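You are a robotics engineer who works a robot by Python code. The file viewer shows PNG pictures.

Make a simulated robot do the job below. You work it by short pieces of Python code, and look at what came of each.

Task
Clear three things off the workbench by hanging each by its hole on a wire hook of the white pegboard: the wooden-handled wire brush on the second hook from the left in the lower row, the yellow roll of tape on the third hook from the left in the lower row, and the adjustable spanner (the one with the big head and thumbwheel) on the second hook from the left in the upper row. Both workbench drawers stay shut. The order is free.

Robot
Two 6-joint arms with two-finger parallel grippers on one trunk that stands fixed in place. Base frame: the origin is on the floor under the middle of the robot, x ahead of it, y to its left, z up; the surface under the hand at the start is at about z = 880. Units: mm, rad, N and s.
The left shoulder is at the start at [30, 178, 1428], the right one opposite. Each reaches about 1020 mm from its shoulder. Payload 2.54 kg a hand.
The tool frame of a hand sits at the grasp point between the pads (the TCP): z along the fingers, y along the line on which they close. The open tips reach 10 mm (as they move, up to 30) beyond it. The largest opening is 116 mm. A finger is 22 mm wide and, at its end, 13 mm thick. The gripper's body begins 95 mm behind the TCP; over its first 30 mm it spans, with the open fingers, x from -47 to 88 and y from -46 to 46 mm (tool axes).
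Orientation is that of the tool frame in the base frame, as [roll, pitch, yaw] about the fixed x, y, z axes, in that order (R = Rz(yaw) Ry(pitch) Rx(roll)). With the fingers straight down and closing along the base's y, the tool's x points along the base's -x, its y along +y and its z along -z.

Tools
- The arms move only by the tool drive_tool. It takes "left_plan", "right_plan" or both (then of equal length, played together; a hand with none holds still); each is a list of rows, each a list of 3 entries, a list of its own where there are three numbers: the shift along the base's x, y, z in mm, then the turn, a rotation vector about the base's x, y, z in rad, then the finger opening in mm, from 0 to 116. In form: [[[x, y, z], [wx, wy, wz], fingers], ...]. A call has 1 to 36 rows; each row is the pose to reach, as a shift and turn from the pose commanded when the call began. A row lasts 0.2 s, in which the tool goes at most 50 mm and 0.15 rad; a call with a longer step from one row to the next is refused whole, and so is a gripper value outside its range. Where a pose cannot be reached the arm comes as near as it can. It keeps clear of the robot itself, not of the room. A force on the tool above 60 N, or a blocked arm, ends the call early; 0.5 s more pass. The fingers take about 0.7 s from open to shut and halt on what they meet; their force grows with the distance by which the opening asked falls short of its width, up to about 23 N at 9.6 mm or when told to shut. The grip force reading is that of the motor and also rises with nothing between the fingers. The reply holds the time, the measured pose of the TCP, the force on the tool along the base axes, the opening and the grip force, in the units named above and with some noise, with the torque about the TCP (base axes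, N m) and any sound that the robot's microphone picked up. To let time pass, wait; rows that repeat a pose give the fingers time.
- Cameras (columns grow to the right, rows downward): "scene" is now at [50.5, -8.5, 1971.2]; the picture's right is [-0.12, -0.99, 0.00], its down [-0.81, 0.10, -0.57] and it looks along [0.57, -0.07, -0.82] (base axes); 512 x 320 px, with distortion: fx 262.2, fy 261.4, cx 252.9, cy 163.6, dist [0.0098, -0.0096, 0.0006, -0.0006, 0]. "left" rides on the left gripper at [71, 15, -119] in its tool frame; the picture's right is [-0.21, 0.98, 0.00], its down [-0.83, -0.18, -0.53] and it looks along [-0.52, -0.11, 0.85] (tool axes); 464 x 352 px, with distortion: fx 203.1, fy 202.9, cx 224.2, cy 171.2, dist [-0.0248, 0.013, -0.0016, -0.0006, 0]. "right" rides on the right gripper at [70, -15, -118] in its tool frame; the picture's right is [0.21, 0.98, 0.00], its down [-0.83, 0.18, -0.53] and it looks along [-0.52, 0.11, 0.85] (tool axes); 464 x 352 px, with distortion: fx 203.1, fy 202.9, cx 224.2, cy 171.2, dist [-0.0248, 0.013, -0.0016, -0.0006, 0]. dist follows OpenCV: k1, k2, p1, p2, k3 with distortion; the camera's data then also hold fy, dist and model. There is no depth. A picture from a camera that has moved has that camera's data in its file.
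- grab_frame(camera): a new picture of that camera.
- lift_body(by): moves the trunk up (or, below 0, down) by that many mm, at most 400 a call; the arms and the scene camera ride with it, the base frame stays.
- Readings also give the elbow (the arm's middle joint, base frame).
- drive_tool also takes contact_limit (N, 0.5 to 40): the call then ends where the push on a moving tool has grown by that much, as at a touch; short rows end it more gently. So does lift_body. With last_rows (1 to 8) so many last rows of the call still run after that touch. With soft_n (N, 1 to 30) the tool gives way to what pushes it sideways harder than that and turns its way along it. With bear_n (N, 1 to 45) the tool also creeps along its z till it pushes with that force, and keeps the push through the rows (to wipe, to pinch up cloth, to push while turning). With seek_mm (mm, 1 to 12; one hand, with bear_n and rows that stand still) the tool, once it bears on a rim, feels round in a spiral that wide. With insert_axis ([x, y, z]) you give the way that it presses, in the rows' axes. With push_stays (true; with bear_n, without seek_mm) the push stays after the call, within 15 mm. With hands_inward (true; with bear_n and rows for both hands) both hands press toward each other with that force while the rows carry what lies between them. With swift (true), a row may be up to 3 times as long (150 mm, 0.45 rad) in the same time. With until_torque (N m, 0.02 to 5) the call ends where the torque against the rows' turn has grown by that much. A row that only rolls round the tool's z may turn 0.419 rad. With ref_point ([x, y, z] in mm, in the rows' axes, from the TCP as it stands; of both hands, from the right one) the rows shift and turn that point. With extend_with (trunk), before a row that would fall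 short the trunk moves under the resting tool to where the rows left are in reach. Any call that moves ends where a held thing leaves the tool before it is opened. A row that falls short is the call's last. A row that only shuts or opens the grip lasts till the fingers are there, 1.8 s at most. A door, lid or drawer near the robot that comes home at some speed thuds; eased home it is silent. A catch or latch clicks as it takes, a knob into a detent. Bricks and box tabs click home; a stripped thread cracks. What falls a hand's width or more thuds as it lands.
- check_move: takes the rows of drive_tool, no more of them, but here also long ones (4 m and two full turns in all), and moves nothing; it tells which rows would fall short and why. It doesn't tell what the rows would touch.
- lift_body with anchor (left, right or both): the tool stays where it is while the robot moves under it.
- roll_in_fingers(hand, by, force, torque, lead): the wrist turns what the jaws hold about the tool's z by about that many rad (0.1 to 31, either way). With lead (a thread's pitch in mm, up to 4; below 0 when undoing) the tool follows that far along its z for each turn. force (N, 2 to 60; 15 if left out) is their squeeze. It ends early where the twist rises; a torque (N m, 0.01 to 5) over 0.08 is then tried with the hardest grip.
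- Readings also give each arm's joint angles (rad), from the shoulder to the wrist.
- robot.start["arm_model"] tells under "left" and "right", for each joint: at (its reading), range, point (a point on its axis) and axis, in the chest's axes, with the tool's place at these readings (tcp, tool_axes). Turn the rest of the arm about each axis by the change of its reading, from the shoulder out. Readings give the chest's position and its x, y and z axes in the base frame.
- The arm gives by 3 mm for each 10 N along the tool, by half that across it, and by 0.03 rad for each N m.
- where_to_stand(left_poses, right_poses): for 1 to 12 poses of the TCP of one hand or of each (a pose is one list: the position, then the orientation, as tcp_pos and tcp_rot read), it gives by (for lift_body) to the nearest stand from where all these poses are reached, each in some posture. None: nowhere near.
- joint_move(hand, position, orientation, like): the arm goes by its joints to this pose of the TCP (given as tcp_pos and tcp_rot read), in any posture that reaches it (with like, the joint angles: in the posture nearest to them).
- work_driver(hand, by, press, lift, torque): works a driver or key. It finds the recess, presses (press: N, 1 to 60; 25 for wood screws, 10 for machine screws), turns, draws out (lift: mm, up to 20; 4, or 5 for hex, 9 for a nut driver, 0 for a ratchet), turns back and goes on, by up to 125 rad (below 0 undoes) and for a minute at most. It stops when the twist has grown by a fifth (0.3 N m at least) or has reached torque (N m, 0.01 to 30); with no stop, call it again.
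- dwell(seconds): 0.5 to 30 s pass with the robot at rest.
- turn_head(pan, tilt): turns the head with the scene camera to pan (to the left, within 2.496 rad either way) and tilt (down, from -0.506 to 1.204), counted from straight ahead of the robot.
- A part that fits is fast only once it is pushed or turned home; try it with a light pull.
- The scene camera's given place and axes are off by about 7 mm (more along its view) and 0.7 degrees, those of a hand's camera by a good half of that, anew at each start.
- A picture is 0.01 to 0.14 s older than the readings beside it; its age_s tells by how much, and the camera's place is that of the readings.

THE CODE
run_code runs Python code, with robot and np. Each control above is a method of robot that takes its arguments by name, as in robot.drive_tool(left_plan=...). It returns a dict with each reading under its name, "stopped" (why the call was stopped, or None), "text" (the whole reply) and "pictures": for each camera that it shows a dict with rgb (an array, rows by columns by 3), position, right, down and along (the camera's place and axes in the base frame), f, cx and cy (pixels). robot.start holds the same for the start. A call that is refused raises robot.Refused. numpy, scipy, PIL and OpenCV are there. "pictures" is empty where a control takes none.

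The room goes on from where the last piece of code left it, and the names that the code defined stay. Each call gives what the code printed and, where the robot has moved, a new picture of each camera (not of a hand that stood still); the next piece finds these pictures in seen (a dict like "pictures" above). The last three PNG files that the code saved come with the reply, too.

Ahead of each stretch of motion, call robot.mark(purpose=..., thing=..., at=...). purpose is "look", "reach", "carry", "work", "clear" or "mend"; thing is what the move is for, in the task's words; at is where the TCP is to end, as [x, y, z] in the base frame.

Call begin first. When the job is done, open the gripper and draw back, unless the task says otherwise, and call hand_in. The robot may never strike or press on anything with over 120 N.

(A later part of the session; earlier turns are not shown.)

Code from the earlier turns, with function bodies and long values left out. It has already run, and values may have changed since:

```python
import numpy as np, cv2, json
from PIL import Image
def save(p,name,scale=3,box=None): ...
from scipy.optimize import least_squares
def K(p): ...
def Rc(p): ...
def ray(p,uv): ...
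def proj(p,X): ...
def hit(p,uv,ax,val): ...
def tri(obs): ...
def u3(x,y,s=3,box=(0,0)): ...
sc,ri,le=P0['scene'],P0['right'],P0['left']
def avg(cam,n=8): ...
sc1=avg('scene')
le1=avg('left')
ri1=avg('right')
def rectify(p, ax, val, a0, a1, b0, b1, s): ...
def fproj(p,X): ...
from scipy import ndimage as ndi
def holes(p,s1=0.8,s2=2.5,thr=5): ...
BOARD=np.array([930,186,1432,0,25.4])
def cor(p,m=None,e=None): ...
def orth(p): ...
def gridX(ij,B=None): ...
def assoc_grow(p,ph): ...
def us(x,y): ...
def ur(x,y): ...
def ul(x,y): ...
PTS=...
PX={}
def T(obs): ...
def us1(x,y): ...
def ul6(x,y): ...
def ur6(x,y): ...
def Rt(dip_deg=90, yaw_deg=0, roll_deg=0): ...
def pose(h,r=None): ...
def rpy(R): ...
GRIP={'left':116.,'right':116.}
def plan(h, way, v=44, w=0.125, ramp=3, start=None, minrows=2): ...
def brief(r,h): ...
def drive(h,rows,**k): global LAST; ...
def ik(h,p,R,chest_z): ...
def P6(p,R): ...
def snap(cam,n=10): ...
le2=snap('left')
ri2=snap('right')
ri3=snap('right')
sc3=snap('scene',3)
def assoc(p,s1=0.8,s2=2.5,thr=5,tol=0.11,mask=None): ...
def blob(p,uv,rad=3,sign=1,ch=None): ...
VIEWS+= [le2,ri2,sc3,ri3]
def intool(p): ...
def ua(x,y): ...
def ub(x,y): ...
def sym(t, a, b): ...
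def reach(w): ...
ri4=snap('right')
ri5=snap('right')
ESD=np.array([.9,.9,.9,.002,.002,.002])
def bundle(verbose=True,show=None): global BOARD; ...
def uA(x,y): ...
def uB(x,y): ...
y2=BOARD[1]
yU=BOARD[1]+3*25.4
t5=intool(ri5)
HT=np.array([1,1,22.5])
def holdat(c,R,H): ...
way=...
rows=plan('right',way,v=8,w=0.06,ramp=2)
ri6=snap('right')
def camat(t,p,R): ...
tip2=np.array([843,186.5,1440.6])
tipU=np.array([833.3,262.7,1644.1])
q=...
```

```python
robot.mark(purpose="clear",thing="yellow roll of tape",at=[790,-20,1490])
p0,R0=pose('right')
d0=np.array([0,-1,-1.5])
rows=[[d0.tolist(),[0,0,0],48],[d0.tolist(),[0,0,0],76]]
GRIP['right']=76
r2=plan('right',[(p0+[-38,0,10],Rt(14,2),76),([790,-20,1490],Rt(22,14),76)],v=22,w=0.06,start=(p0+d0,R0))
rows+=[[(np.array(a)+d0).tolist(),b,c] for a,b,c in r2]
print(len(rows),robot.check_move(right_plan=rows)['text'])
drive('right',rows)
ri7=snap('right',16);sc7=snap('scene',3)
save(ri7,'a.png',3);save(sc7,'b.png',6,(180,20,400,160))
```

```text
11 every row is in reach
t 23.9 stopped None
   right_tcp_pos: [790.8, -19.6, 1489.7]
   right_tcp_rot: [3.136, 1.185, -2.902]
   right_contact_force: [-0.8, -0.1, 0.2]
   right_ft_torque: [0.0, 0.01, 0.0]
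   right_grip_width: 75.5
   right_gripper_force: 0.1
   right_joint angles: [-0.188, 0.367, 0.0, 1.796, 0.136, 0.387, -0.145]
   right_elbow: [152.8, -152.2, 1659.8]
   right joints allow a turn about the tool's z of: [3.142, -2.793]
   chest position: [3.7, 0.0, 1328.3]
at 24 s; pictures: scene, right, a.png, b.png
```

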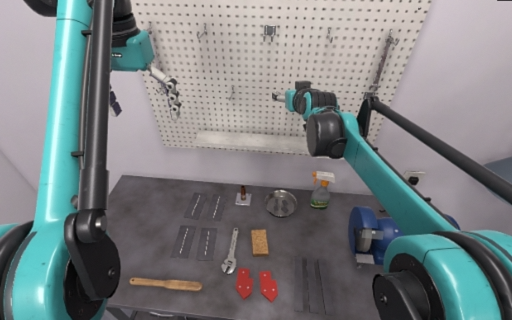

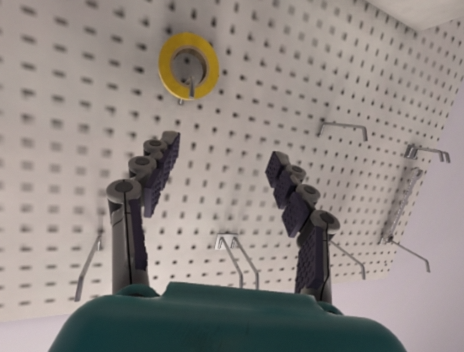

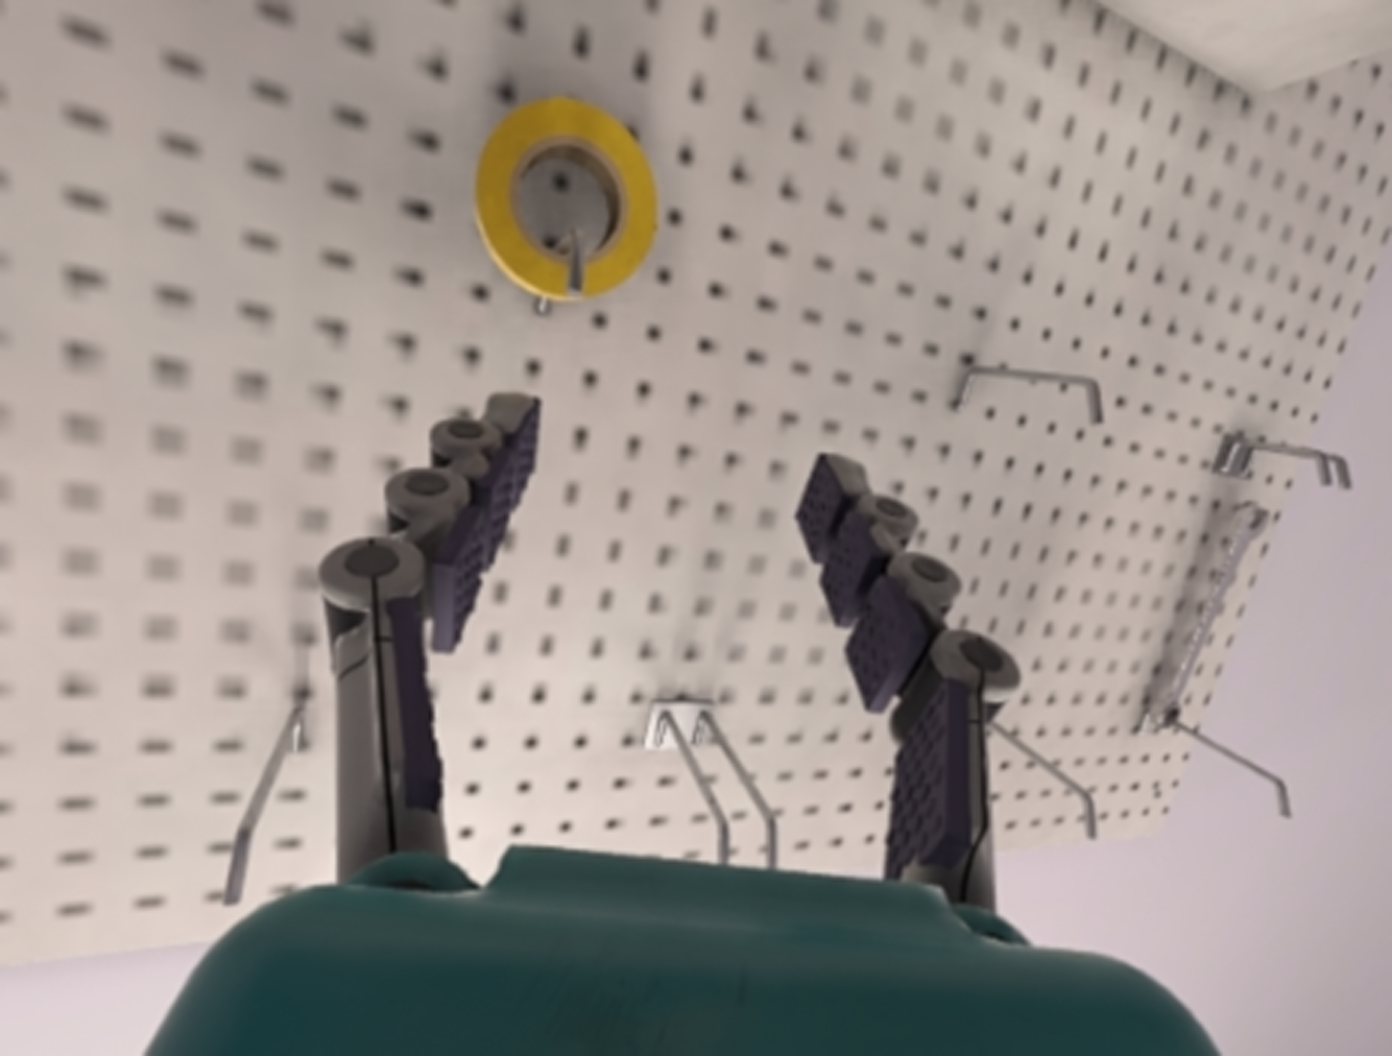

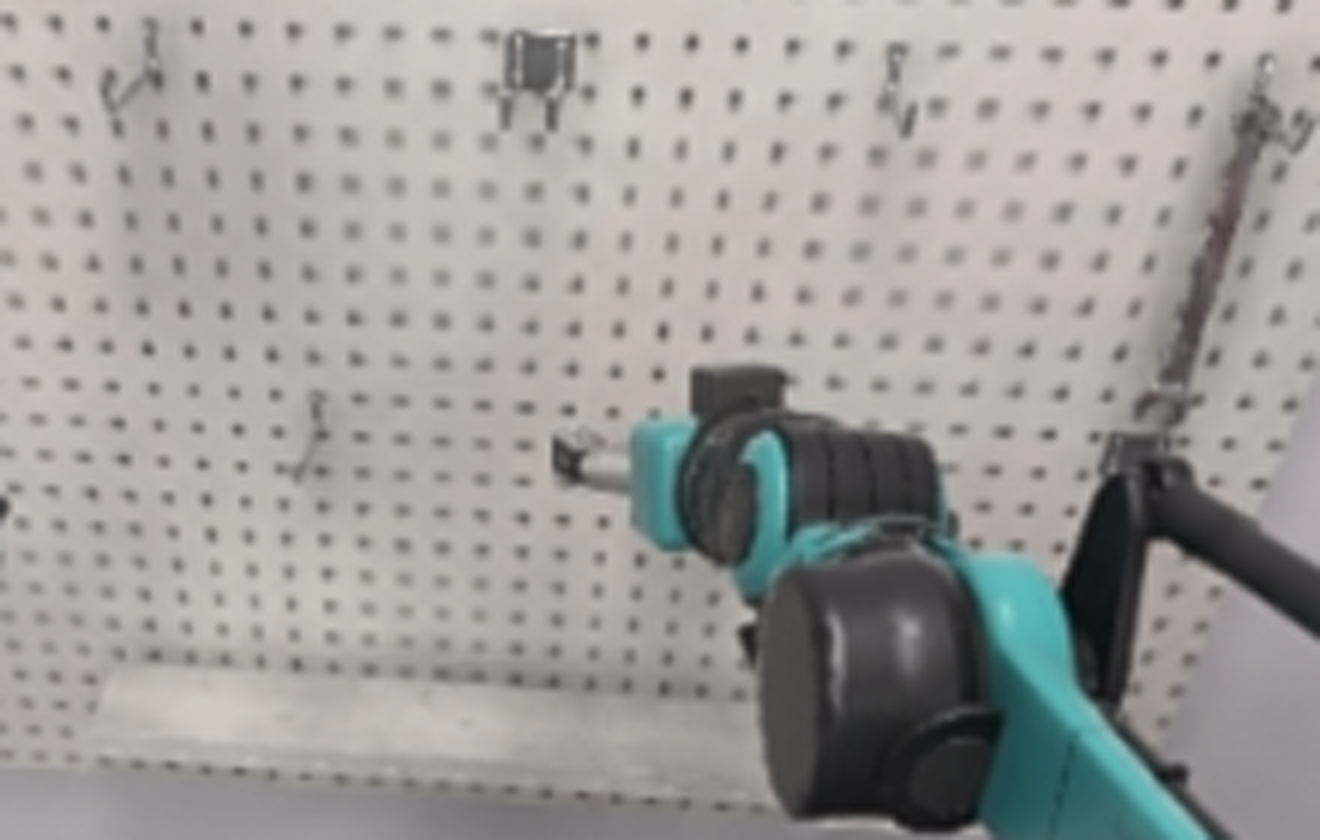

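```python
robot.mark(purpose="reach",thing="adjustable spanner",at=[563,160,912])
rows=plan('left',[([555,172,1150],Rt(),62),([563,160,975],Rt(),48)])
print(len(rows),robot.check_move(left_plan=rows)['text'])
drive('left',rows)
le8=snap('left',16);sc8=snap('scene',3)
save(le8,'a.png',3)
print(intool(le8)['position'])
Image.fromarray(rectify(cor(le8),2,887,300,0,720,450,4)).save('b.png')
```

```text
17 every row is in reach
t 28.5 stopped None
   left_tcp_pos: [560.8, 160.1, 976.7]
   left_tcp_rot: [3.136, -0.001, 3.141]
   left_contact_force: [-0.7, 0.0, -1.0]
   left_ft_torque: [-0.01, 0.0, 0.0]
   left_grip_width: 47.9
   left_gripper_force: 0.0
   left_joint angles: [-0.037, 0.99, 0.0, 2.726, -0.005, 1.569, 0.037]
   left_elbow: [324.4, 169.1, 1526.9]
   left joints allow a turn about the tool's z of: [2.967, -2.967]
   chest position: [4.7, 0.4, 1327.2]
[  66.029   14.651 -114.203]
at 29 s; pictures: scene, left, a.png, b.png
```

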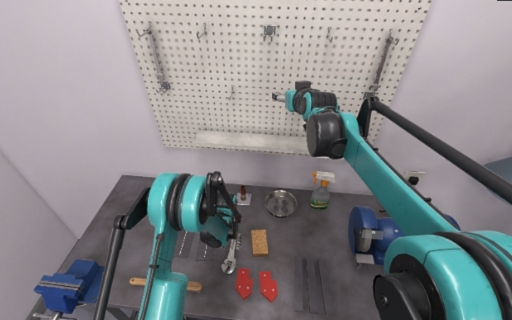

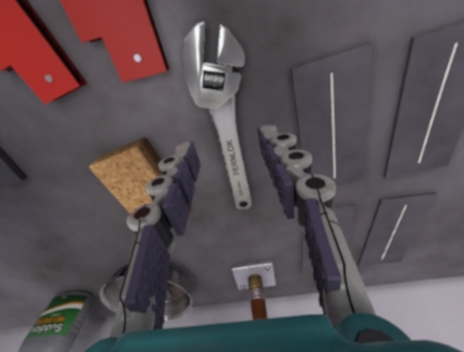

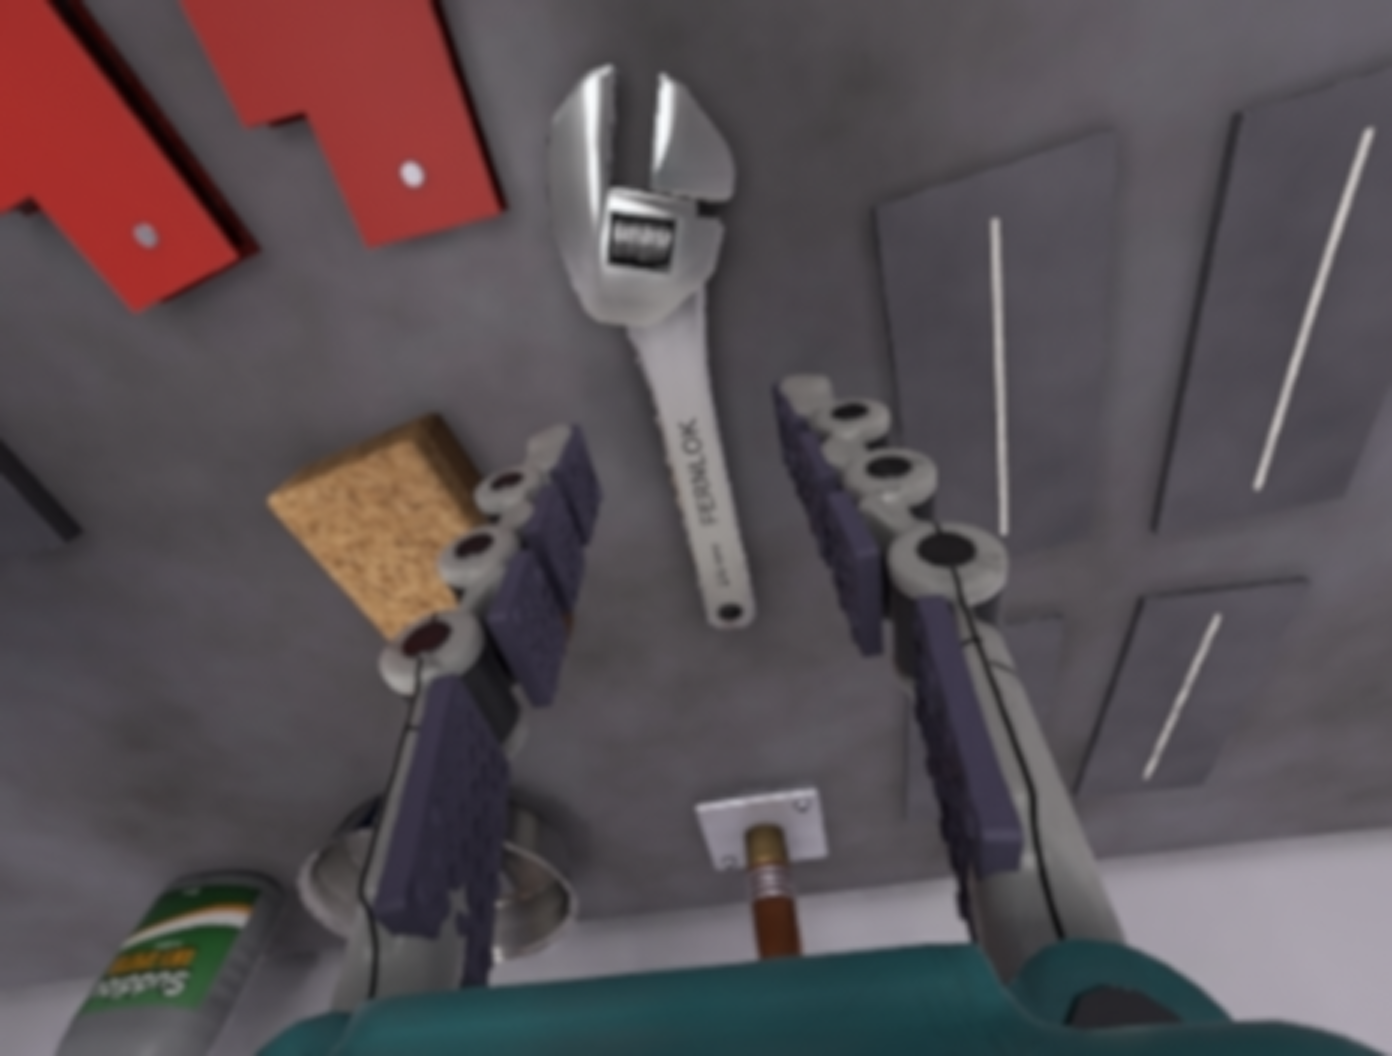

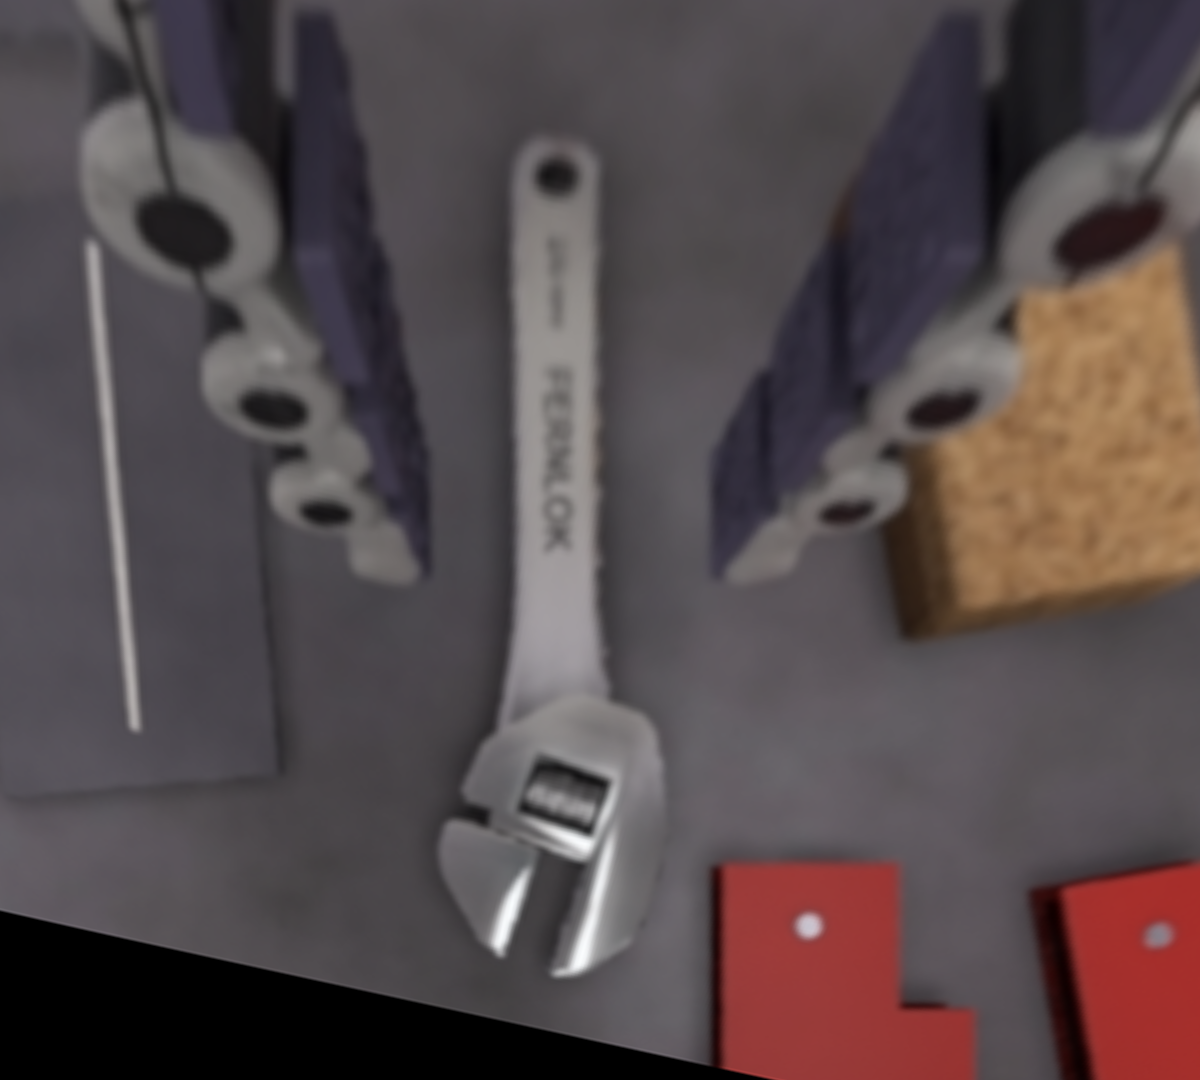

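```python
def gridfit(p,iters=3,minbg=85,verbose=True):
    g=p.get('rgbf',p['rgb']).astype(float);rgb=g;g=g.mean(2)
    IJ=np.array([(i,j) for i in range(-20,14) for j in range(-7,12)],float)
    a=np.arange(-11,11.01,1.0);yy,zz=np.meshgrid(a,a);rr=np.maximum(np.abs(yy),np.abs(zz));ring=rr>=10
    A=np.c_[np.ones(ring.sum()),yy[ring],zz[ring]];Ai=np.linalg.pinv(A)
    e=p.get('e',np.zeros(6)).copy()
    skip={(0,0),(0,-1),(-9,0),(-9,-1),(3,8),(3,7)}
    for it in range(iters):
        q=cor(p,e=e);G=[];U=[]
        for ij in IJ:
            if tuple(ij.astype(int)) in skip: continue
            X0=gridX(ij)
            if (X0-q['position'])@q['along']<40: continue
            uv=fproj(q,X0+np.stack([0*yy,yy,zz],-1))
            if uv[...,0].min()<1 or uv[...,1].min()<1 or uv[...,0].max()>g.shape[1]-2 or uv[...,1].max()>g.shape[0]-2: continue
            v=ndi.map_coordinates(g,[uv[...,1],uv[...,0]],order=1)
            c=Ai@v[ring];bg=c[0]+c[1]*yy+c[2]*zz
            if c[0]<minbg: continue
            d=1-v/bg;pk=d.max()
            if pk<0.07 or d[ring].std()>0.11*pk or d.min()<-0.25*pk: continue
            w=np.maximum(d-0.15*pk,0)*(rr<10)
            o=np.array([0,(w*yy).sum(),(w*zz).sum()])/w.sum()
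            G.append(ij);U.append(fproj(q,X0+o))
        G=np.array(G);U=np.array(U)
        s=least_squares(lambda e:np.r_[(fproj(cor(p,e=e),gridX(G))-U).ravel()/0.3,e/(ESD*3)],e,x_scale=ESD,loss='soft_l1')
        e=s.x
    res=np.linalg.norm(fproj(cor(p,e=e),gridX(G))-U,axis=1);m=res<3*np.median(res)
    p['gij']=G[m];p['guv']=U[m];p['e']=e
    if verbose: print('grid',p['cam'],m.sum(),'med',np.median(res).round(3),'e',e*[1,1,1,1e3,1e3,1e3])
for p in (sc,sc1,le1,ri1,le2,ri2,sc3,ri5,ri6,ri7,sc8): gridfit(p)
VIEWS+=[ri6,ri7,le8]
PTS['r1'].append((le8,blob(le8,u3(412,174),8,1,1)))
PTS['r4'].append((le8,blob(le8,u3(146,236),8,1,1)))
PTS['spanhole'].append((le8,u3(730,611)))
PTS['weld2'].append((le8,u3(1217,614)))
PTS['cork'].append((le8,u3(437,413))) if False else None
bundle(show=['r1','r4','spanhole','weld2','plate_b','mag_b','tape'])
save(le8,'a.png',12,(220,165,275,220))
save(ri4,'b.png',8,(335,160,464,280))
```

```text
grid scene 345 med 0.125 e [-1.013 -1.054 -1.514 -1.407  1.011  0.334]
grid scene 440 med 0.12 e [ 0.301 -0.214  0.664 -0.233 -0.437  0.081]
grid left 312 med 0.148 e [ 0.193 -0.833  1.256 -0.989 -0.523  0.169]
grid right 277 med 0.115 e [ 0.355 -0.026  0.36  -0.051  0.444 -0.374]
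grid left 239 med 0.151 e [-0.622 -0.223 -0.197 -1.406  1.253 -0.325]
grid right 175 med 0.121 e [-0.896 -1.602  1.358 -5.163 -1.338 -0.385]
grid scene 496 med 0.135 e [-0.019 -0.635  0.259 -0.433  0.093  0.352]
code22:23: RuntimeWarning: invalid value encountered in divide
  o=np.array([0,(w*yy).sum(),(w*zz).sum()])/w.sum()
Traceback (most recent call last):
  File "code22", line 31, in <module>
    for p in (sc,sc1,le1,ri1,le2,ri2,sc3,ri5,ri6,ri7,sc8): gridfit(p)
                                                           ~~~~~~~^^^
  File "code22", line 26, in gridfit
    s=least_squares(lambda e:np.r_[(fproj(cor(p,e=e),gridX(G))-U).ravel()/0.3,e/(ESD*3)],e,x_scale=ESD,loss='soft_l1')
ValueError: Residuals are not finite in the initial point.
at 29 s; pictures: none, as the robot has not moved
```

```python
def gridfit(p,iters=3,minbg=85,verbose=True):
    g=p.get('rgbf',p['rgb']).astype(float);rgb=g;g=g.mean(2)
    IJ=np.array([(i,j) for i in range(-20,14) for j in range(-7,12)],float)
    a=np.arange(-11,11.01,1.0);yy,zz=np.meshgrid(a,a);rr=np.maximum(np.abs(yy),np.abs(zz));ring=rr>=10
    A=np.c_[np.ones(ring.sum()),yy[ring],zz[ring]];Ai=np.linalg.pinv(A)
    e=p.get('e',np.zeros(6)).copy()
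    skip={(0,0),(0,-1),(-9,0),(-9,-1),(3,8),(3,7)}
    for it in range(iters):
        q=cor(p,e=e);G=[];U=[]
        for ij in IJ:
            if tuple(ij.astype(int)) in skip: continue
            X0=gridX(ij)
            if (X0-q['position'])@q['along']<40: continue
            uv=fproj(q,X0+np.stack([0*yy,yy,zz],-1))
            if uv[...,0].min()<1 or uv[...,1].min()<1 or uv[...,0].max()>g.shape[1]-2 or uv[...,1].max()>g.shape[0]-2: continue
            v=ndi.map_coordinates(g,[uv[...,1],uv[...,0]],order=1)
            c=Ai@v[ring];bg=c[0]+c[1]*yy+c[2]*zz
            if c[0]<minbg or bg.min()<30: continue
            d=1-v/bg;pk=d[rr<6].max()
            if pk<0.07 or d[ring].std()>0.11*pk or d.min()<-0.25*pk or d.max()>pk: continue
            w=np.maximum(d-0.15*pk,0)*(rr<10)
            o=np.array([0,(w*yy).sum(),(w*zz).sum()])/w.sum()
            G.append(ij);U.append(fproj(q,X0+o))
        G=np.array(G);U=np.array(U)
        s=least_squares(lambda e:np.r_[(fproj(cor(p,e=e),gridX(G))-U).ravel()/0.3,e/(ESD*3)],e,x_scale=ESD,loss='soft_l1')
        e=s.x
    res=np.linalg.norm(fproj(cor(p,e=e),gridX(G))-U,axis=1);m=res<3*np.median(res)
    p['gij']=G[m];p['guv']=U[m];p['e']=e
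    if verbose: print('grid',p['cam'],m.sum(),'med',np.median(res).round(3),'e',e*[1,1,1,1e3,1e3,1e3])
for p in (sc,sc1,le1,ri1,le2,ri2,sc3,ri5,ri6,ri7,sc8): gridfit(p)
VIEWS+=[ri6,ri7,le8]
PTS['r1'].append((le8,blob(le8,u3(412,174),8,1,1)))
PTS['r4'].append((le8,blob(le8,u3(146,236),8,1,1)))
PTS['spanhole'].append((le8,u3(730,611)))
PTS['weld2'].append((le8,u3(1217,614)))
print(fproj(cor(le8),PX['weld2']),fproj(cor(le8),PX['weld1']),u3(1217,614),u3(1257,490))
PTS['weld1'].append((le8,u3(1257,490)))
bundle(show=['r1','r4','spanhole','weld1','weld2','plate_b','mag_b','tape'])
save(le8,'a.png',12,(220,165,275,220))
save(ri4,'b.png',8,(335,160,464,280))
```

```text
grid scene 345 med 0.125 e [-1.013 -1.054 -1.514 -1.407  1.011  0.334]
grid scene 440 med 0.12 e [ 0.301 -0.214  0.664 -0.233 -0.437  0.081]
grid left 312 med 0.148 e [ 0.191 -0.836  1.258 -0.995 -0.52   0.169]
grid right 277 med 0.115 e [ 0.355 -0.025  0.36  -0.051  0.444 -0.375]
grid left 239 med 0.151 e [-0.622 -0.223 -0.197 -1.407  1.253 -0.325]
grid right 174 med 0.121 e [-0.921 -1.596  1.339 -5.15  -1.298 -0.378]
grid scene 496 med 0.136 e [-0.003 -0.619  0.25  -0.418  0.074  0.353]
grid right 338 med 0.308 e [-0.17  -0.118 -0.235  0.166  1.547  1.348]
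grid right 199 med 0.427 e [-0.278 -1.171 -0.994  0.387  1.599  1.642]
grid right 341 med 0.262 e [ 0.948 -0.409  0.057 -1.769  1.953  3.007]
grid scene 450 med 0.135 e [-0.062 -0.774  0.281 -0.55   0.097  0.34 ]
[327.699 215.974] [336.024 176.248] [405.333 204.333] [418.667 163.   ]
board [ 926.478  184.84  1439.473    0.      25.397] 0.2765549378761936 [0.935 1.874 0.728 0.001 0.01 ]
scene [-0.336  2.173 -8.739  0.087  4.027  7.206] [1.931 1.088 1.055 1.323 1.537 1.439]
left [-1.137  2.355  4.672 -1.131 -0.532  0.748] [1.777 1.105 1.049 1.573 1.618 1.735]
right [ -1.017  -1.83  -10.982 -11.839   4.61    8.874] [1.77  0.77  0.903 1.029 1.325 0.957]
scene e [-0.075  0.06  -0.977 -0.244  0.138  0.043] (345, 0.103)
scene e [ 0.099 -0.014  0.549  0.081 -0.084 -0.021] (440, 0.096)
left e [ 0.404  0.365  0.244  0.239 -0.35   1.152] (312, 0.125)
right e [ 0.612 -0.173 -0.04   0.407  0.089 -1.032] (277, 0.096)
left e [-0.135  0.652 -0.997 -0.788  1.092  0.898] (239, 0.123)
right e [-0.293  0.089  0.024 -2.129 -1.809 -0.426] (174, 0.102)
scene e [-0.034  0.023  0.238  0.167  0.141  0.309] (496, 0.107)
right e [-14.31   -2.475   0.347  -9.191  53.013  21.809] 
right e [ 0.675  3.055 -0.455 25.027 -5.006 -4.901] 
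right e [ 0.004  0.346  0.02   0.642  0.182 -0.062] (338, 0.237)
right e [-0.218 -0.69  -0.356  0.881  0.259  0.017] (199, 0.343)
right e [ 1.177  0.134  0.207 -1.302  0.745  1.527] (341, 0.222)
left e [-0.368 -0.856  0.848  0.411 -0.779 -2.16 ] 
r1 [488.198 101.408 901.649] [1.116 1.813 1.231] [[-0.4, -0.2], [0.6, 0.3], [0.0, -0.2], [0.1, -0.3], [0.5, 0.4], [-0.3, -0.5], [-0.4, 0.3], [-0.3, -0.4]]
r4 [486.445  16.848 897.001] [1.1   1.821 1.141] [[0.1, -0.0], [0.1, 0.0], [-0.1, -0.3], [0.1, 0.1], [-0.0, 0.1], [0.2, -0.1], [-0.1, 0.0], [0.1, -0.3], [0.2, 0.3]]
spanhole [674.405 159.627 886.301] [1.419 1.883 1.569] [[0.2, 0.2], [-0.2, 0.1], [-0.0, -0.4], [-5.8, -5.3], [0.2, 1.6], [0.3, -0.0]]
tape [589.163 -65.785 901.735] [1.306 1.895 2.202] [[0.2, 0.1], [-0.2, 0.0], [-0.2, 0.2], [0.4, 0.2], [-0.1, -0.1]]
weld1 [723.784 451.092 804.096] [2.849 4.216 3.718] [[0.9, 0.7], [-0.3, -0.1], [-0.2, -0.3]]
weld2 [835.405 468.744 788.564] [4.124 4.708 4.179] [[1.3, 0.3], [-0.2, -1.6], [-0.1, 0.3]]
plate_b [734.085 369.639 814.731] [4.3   8.282 5.39 ] [[0.0, -0.0], [-0.0, 0.0]]
mag_b [504.442  -0.771 879.897] [1.145 2.176 2.497] [[-0.1, -0.4], [-0.0, 0.3]]
at 29 s; pictures: a.png, b.png
```

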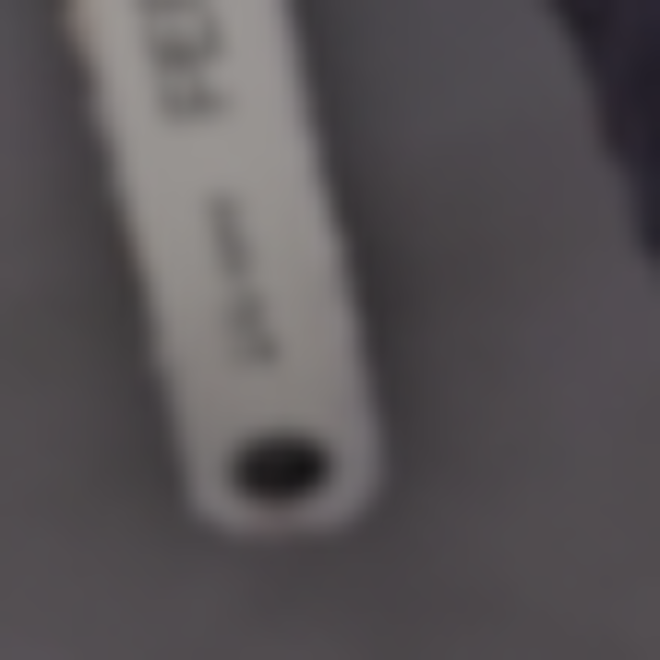

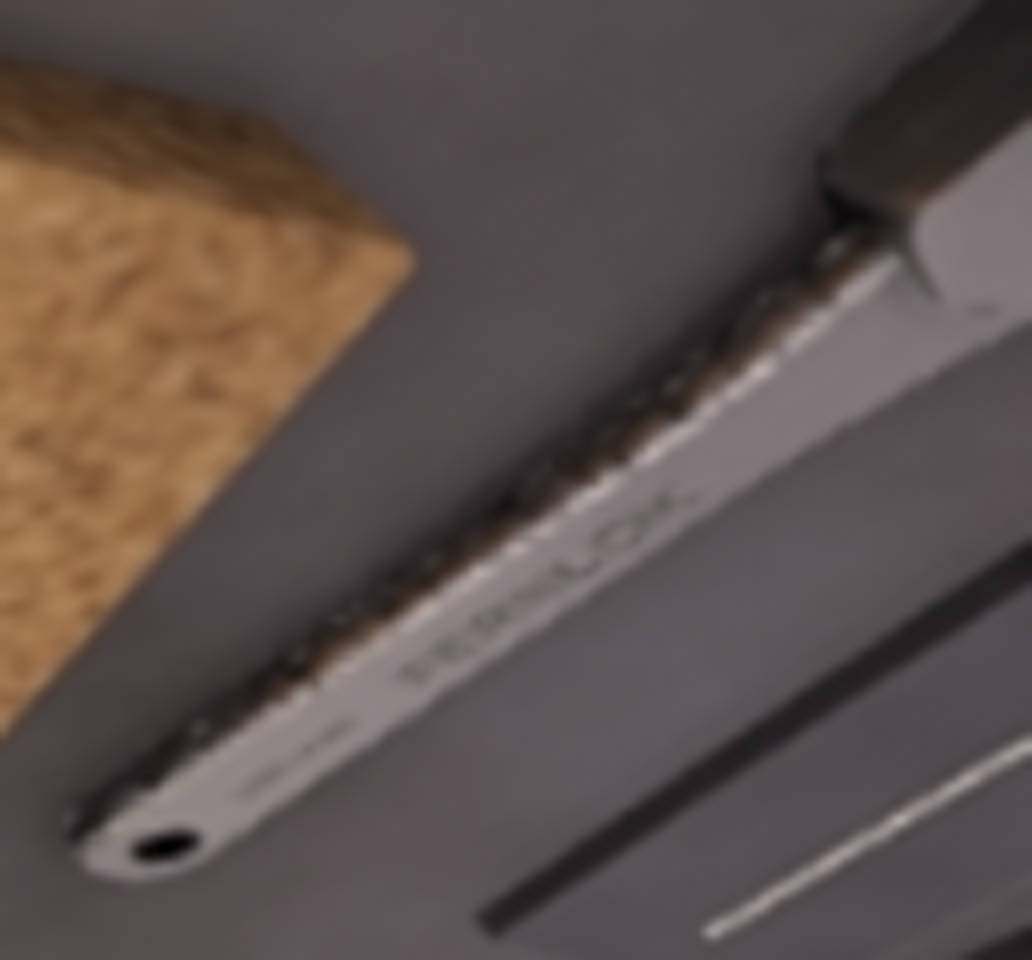

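```python
PTS['weld2'].pop();PTS['weld1'].pop()
PTS['weld1'].append((le8,u3(1004,534)))
PTS['O']=[(ri4,u3(648,522,8,(335,160))),(le8,u3(691,448)),(ri3,u3(1163,468))]
PTS['mag_c'].append((le8,u3(243,256)))
for p in (ri3,ri4,le8): p['e']=np.zeros(6)
PX.clear()
bundle()
t8=intool(le8)
print(t8['position'])
print('discs',sym(t8,u3(506,483),u3(849,411)),sym(t8,u3(474,546),u3(887,467)),sym(t8,u3(424,637),u3(946,549)))
print('tip',hit(t8,u3(579,425),1,-24),hit(t8,u3(603,494),1,-24),sym(t8,u3(579,425),u3(774,385)))
```

```text
board [ 926.641  185.717 1439.021    0.      25.4  ] 0.07520543883787065 [0.81  1.807 0.705 0.001 0.01 ]
scene [-1.239  2.378 -8.417  0.038  4.075  7.283] [1.87  1.076 0.955 1.32  1.525 1.428]
left [-0.14   2.147  4.843 -1.729  0.288  1.543] [1.701 1.034 0.96  1.554 1.603 1.636]
right [  0.232  -2.184 -10.761 -11.819   4.149   8.815] [1.702 0.731 0.793 1.026 1.297 0.943]
scene e [-0.09   0.092 -1.022 -0.248  0.113  0.072] (345, 0.103)
scene e [ 0.049  0.013  0.541  0.078 -0.028 -0.01 ] (440, 0.096)
left e [ 0.341  0.136  0.432  0.587 -1.151  0.576] (312, 0.124)
right e [ 0.48  -0.056  0.217  0.131  0.231 -0.8  ] (277, 0.096)
left e [-0.192  0.404 -0.782 -0.483  0.284  0.319] (239, 0.123)
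right e [-0.45   0.139  0.312 -2.488 -1.715 -0.326] (174, 0.101)
scene e [ 0.001 -0.03   0.28   0.171  0.11   0.272] (496, 0.107)
right e [ 0.114  0.369 -0.434 -0.006  0.446  0.236] 
right e [-0.134 -0.626 -0.087  0.781 -0.58   0.222] 
right e [-0.271  0.415 -0.028  0.648  0.43  -0.011] (338, 0.237)
right e [-0.497 -0.632 -0.542  0.89   0.521  0.008] (199, 0.343)
right e [ 0.839  0.154  0.301 -1.284  0.998  1.55 ] (341, 0.222)
left e [-0.157 -0.355  0.452 -0.292  0.875 -0.73 ] 
r1 [489.143 101.191 896.35 ] [0.949 1.732 1.035] [[-0.1, -0.0], [0.1, 0.1], [0.0, -0.1], [0.1, -0.2], [-0.0, 0.2], [0.1, -0.2], [-0.0, -0.2], [0.0, 0.1]]
r2 [433.75  106.288 896.659] [1.065 1.774 2.159] [[0.1, -0.1], [0.1, 0.1], [0.1, -0.1], [0.0, -0.1], [-0.1, 0.0], [0.1, 0.0]]
r3 [434.203  76.306 896.018] [1.061 1.776 2.172] [[0.2, -0.2], [0.1, -0.1], [0.2, -0.0], [-0.0, -0.1], [-0.0, 0.1], [0.1, 0.0]]
r4 [486.827  17.934 896.027] [0.937 1.73  1.005] [[0.1, -0.0], [0.1, 0.1], [-0.0, -0.2], [0.1, 0.1], [0.0, 0.1], [0.2, -0.1], [-0.2, -0.2], [0.1, 0.1], [0.1, 0.0]]
r5 [431.566  13.566 895.998] [1.047 1.781 2.114] [[0.2, -0.0], [-0.1, 0.1], [0.1, -0.1], [-0.0, -0.1], [-0.0, -0.1], [-0.1, -0.1]]
r6 [436.878 -16.465 895.799] [1.05  1.788 2.1  ] [[0.2, -0.0], [0.1, -0.0], [0.0, -0.1], [0.0, 0.0], [-0.0, 0.0], [-0.0, -0.1]]
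spanhole [674.172 160.92  888.609] [1.176 1.801 1.127] [[0.0, -0.1], [-0.1, 0.3], [-0.0, -0.3], [0.2, -0.2], [-0.1, -0.1], [0.0, 0.3]]
tape [589.391 -64.202 899.986] [1.12  1.784 1.795] [[0.1, 0.3], [-0.1, -0.0], [0.0, 0.1], [-0.2, 0.2], [0.2, -0.0]]
mag_c [498.134  41.446 894.471] [0.939 1.734 1.016] [[0.1, -0.1], [-0.1, 0.0], [-0.0, 0.0]]
weld1 [660.066 277.469 885.879] [1.333 2.063 1.327] [[-0.4, 0.1], [0.3, -0.1], [0.1, -0.0]]
weld2 [728.627 273.325 885.106] [2.334 3.676 2.078] [[-0.2, 0.2], [0.2, -0.2]]
plate_b [677.847 245.126 881.33 ] [1.789 3.203 1.932] [[-0.1, 0.2], [0.1, -0.1]]
bar2t [ 578.024 -140.399  890.621] [1.923 2.24  4.911] [[0.3, 0.1], [-0.2, -0.1]]
bar3t [ 576.475 -185.323  893.435] [1.59  2.75  3.876] [[0.0, 0.1], [-0.0, -0.0]]
bar3b [ 577.449 -186.794  883.459] [1.686 2.886 4.367] [[0.0, 0.0], [-0.0, -0.0]]
cork [560.548  70.9   908.774] [1.009 2.051 1.432] [[-0.2, 0.6], [0.2, -0.3]]
mag_b [504.829   0.013 879.672] [0.947 1.903 1.832] [[-0.0, -0.1], [-0.0, 0.1]]
O [589.825 160.201 892.974] [1.109 1.794 1.29 ] [[-1.4, 2.4], [-0.2, -0.7], [0.9, -0.2]]
[  66.054   14.336 -114.1  ]
discs (array([ 2.557, 42.426, 18.366]), array([-0.14 , -0.708,  0.131,  0.664])) (array([ 1.814, 43.438, -7.938]), array([-0.068, -0.367,  0.063,  0.339])) (array([  1.897,  44.561, -35.796]), array([ 0.008,  0.046, -0.007, -0.042]))
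tip [  7.084 -24.     33.426] [-15.328 -24.     34.926] (array([-0.879, 29.173, 53.33 ]), array([ 0.002,  0.007, -0.001, -0.007]))
at 29 s; pictures: none, as the robot has not moved
```

```python
tgt=[567,158.5,911]
robot.mark(purpose="reach",thing="adjustable spanner",at=tgt)
rows=plan('left',[([567,158.5,935],Rt(),40),(tgt,Rt(),38)],v=22,ramp=3)
drive('left',rows)
le9=snap('left',16)
save(le9,'a.png',3)
print(intool(le9)['position'])
```

```text
t 30.2 stopped stopped in row 6 (left hand): the force on the tool passed its limit at 104 N (the readings are from after the stop); the commanded pose is now the measured one
   left_tcp_pos: [566.0, 158.3, 924.4]
   left_tcp_rot: [-3.139, -0.001, -3.14]
   left_contact_force: [-1.0, -0.5, 0.8]
   left_ft_torque: [0.04, 0.04, 0.03]
   left_grip_width: 37.8
   left_gripper_force: 0.0
   left_joint angles: [-0.037, 1.134, 0.0, 2.787, 0.002, 1.571, 0.038]
   left_elbow: [349.4, 165.7, 1480.1]
   left joints allow a turn about the tool's z of: [2.967, -2.967]
   chest position: [4.7, 0.4, 1327.2]
   stops so far: 1, the hardest at 104 N
   stopped in row 6 (left hand): the force on the tool passed its limit at 104 N (the readings are from after the stop); the commanded pose is now the measured one
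[  65.428   13.93  -113.914]
at 30 s; hardest force stop 104 N; pictures: scene, left, a.png
```

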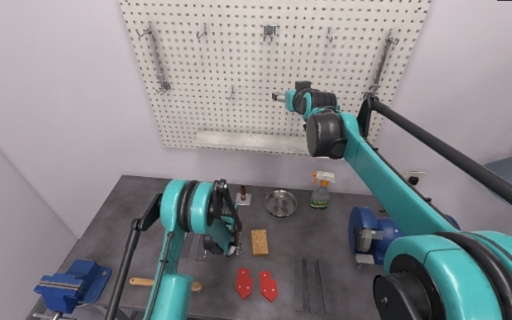

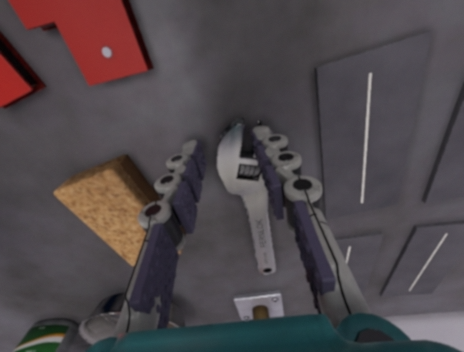

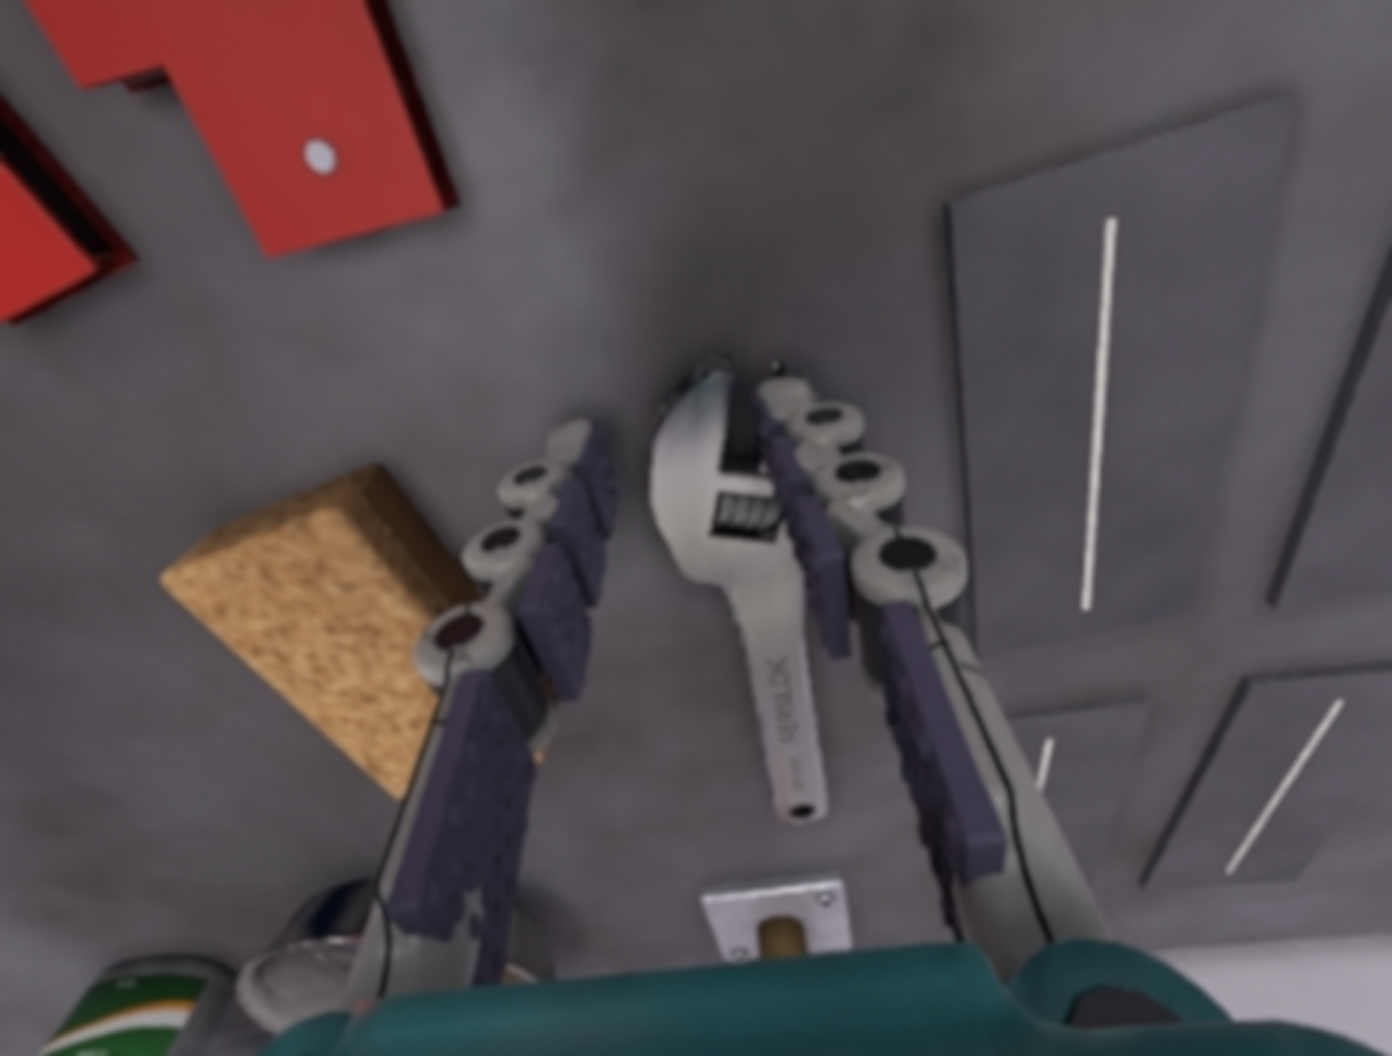

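```python
GRIP['left']=38
sc9=snap('scene',3)
le9b=snap('left',8)
print('change',np.abs(le9b['rgbf']-le9['rgbf']).mean())
q=cor(le9)
print('r1 pred',fproj(q,PX['r1']),blob(le9,u3(321,156),10,1,1),'weld1',fproj(q,PX['weld1']),u3(1087,609),'weld2',fproj(q,PX['weld2']),u3(1049,739))
print('hole',hit(q,u3(802,810),2,888.6))
Image.fromarray(rectify(q,2,889,300,20,800,500,4)).save('a.png')
save(sc9,'b.png',6,(120,170,340,320))
```

```text
change 1.5606292
r1 pred [105.523  51.831] [106.187  51.739] weld1 [361.691 202.453] [362.    202.667] weld2 [349.191 245.782] [349.333 246.   ]
hole [749.479 173.491 888.6  ]
at 30 s; pictures: a.png, b.png
```

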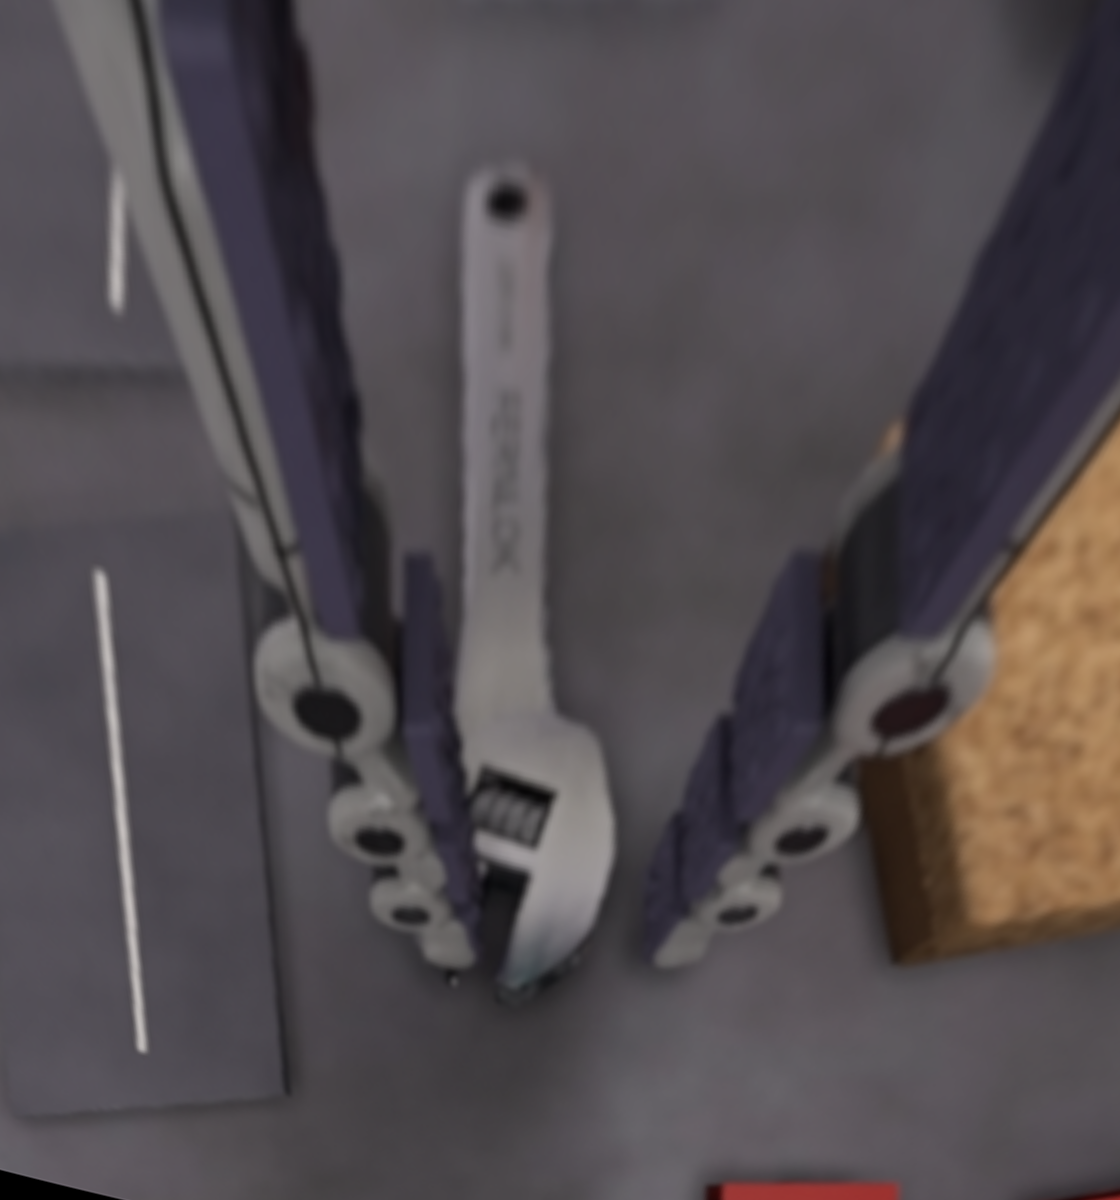

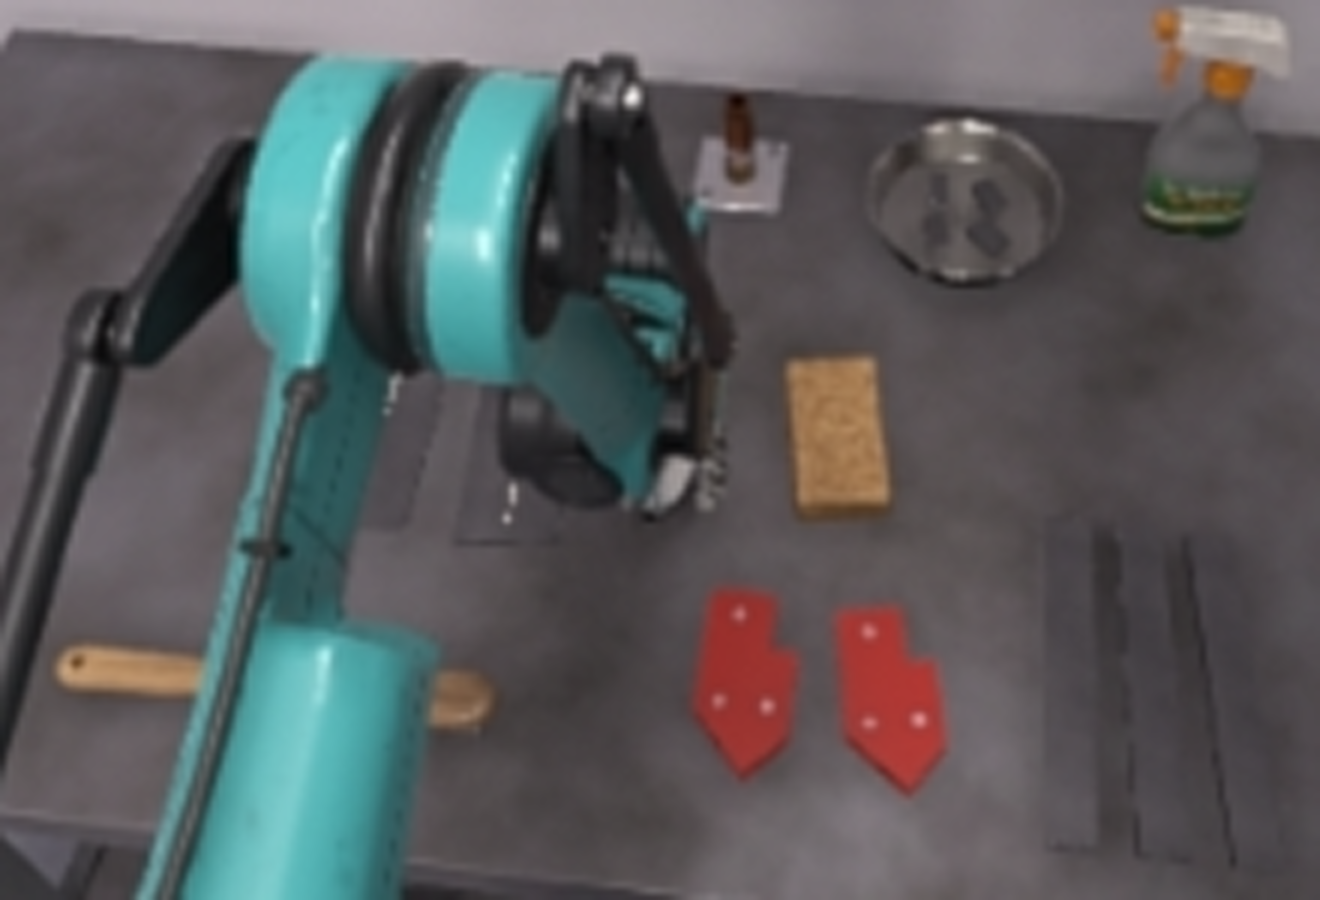

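```python
robot.mark(purpose="mend",thing="adjustable spanner",at=[642,171,936])
rows=plan('left',[([572,159,940],Rt(),40),([615,167,946],Rt(),42),([642,171,936],Rt(),42)],v=24,ramp=2)
drive('left',rows)
le10=snap('left',16)
save(le10,'a.png',3)
q=cor(le10)
print(fproj(q,np.array([749.5,173.5,888.6])),blob(le10,fproj(q,np.array([749.5,173.5,888.6])),5,-1))
Image.fromarray(rectify(q,2,889,300,20,800,500,4)).save('b.png')
```

```text
t 32.0 stopped None
   left_tcp_pos: [641.4, 170.5, 936.2]
   left_tcp_rot: [-3.137, -0.006, -3.141]
   left_contact_force: [1.4, 0.1, -0.3]
   left_ft_torque: [-0.02, -0.01, -0.03]
   left_grip_width: 41.3
   left_gripper_force: 0.1
   left_joint angles: [-0.01, 1.201, 0.0, 2.559, 0.003, 1.573, 0.012]
   left_elbow: [359.8, 178.1, 1455.7]
   left joints allow a turn about the tool's z of: [2.967, -2.967]
   chest position: [5.0, 0.4, 1327.2]
   stops so far: 1, the hardest at 104 N
[246.824 222.837] [246.446 223.128]
at 32 s; pictures: scene, left, a.png, b.png
```

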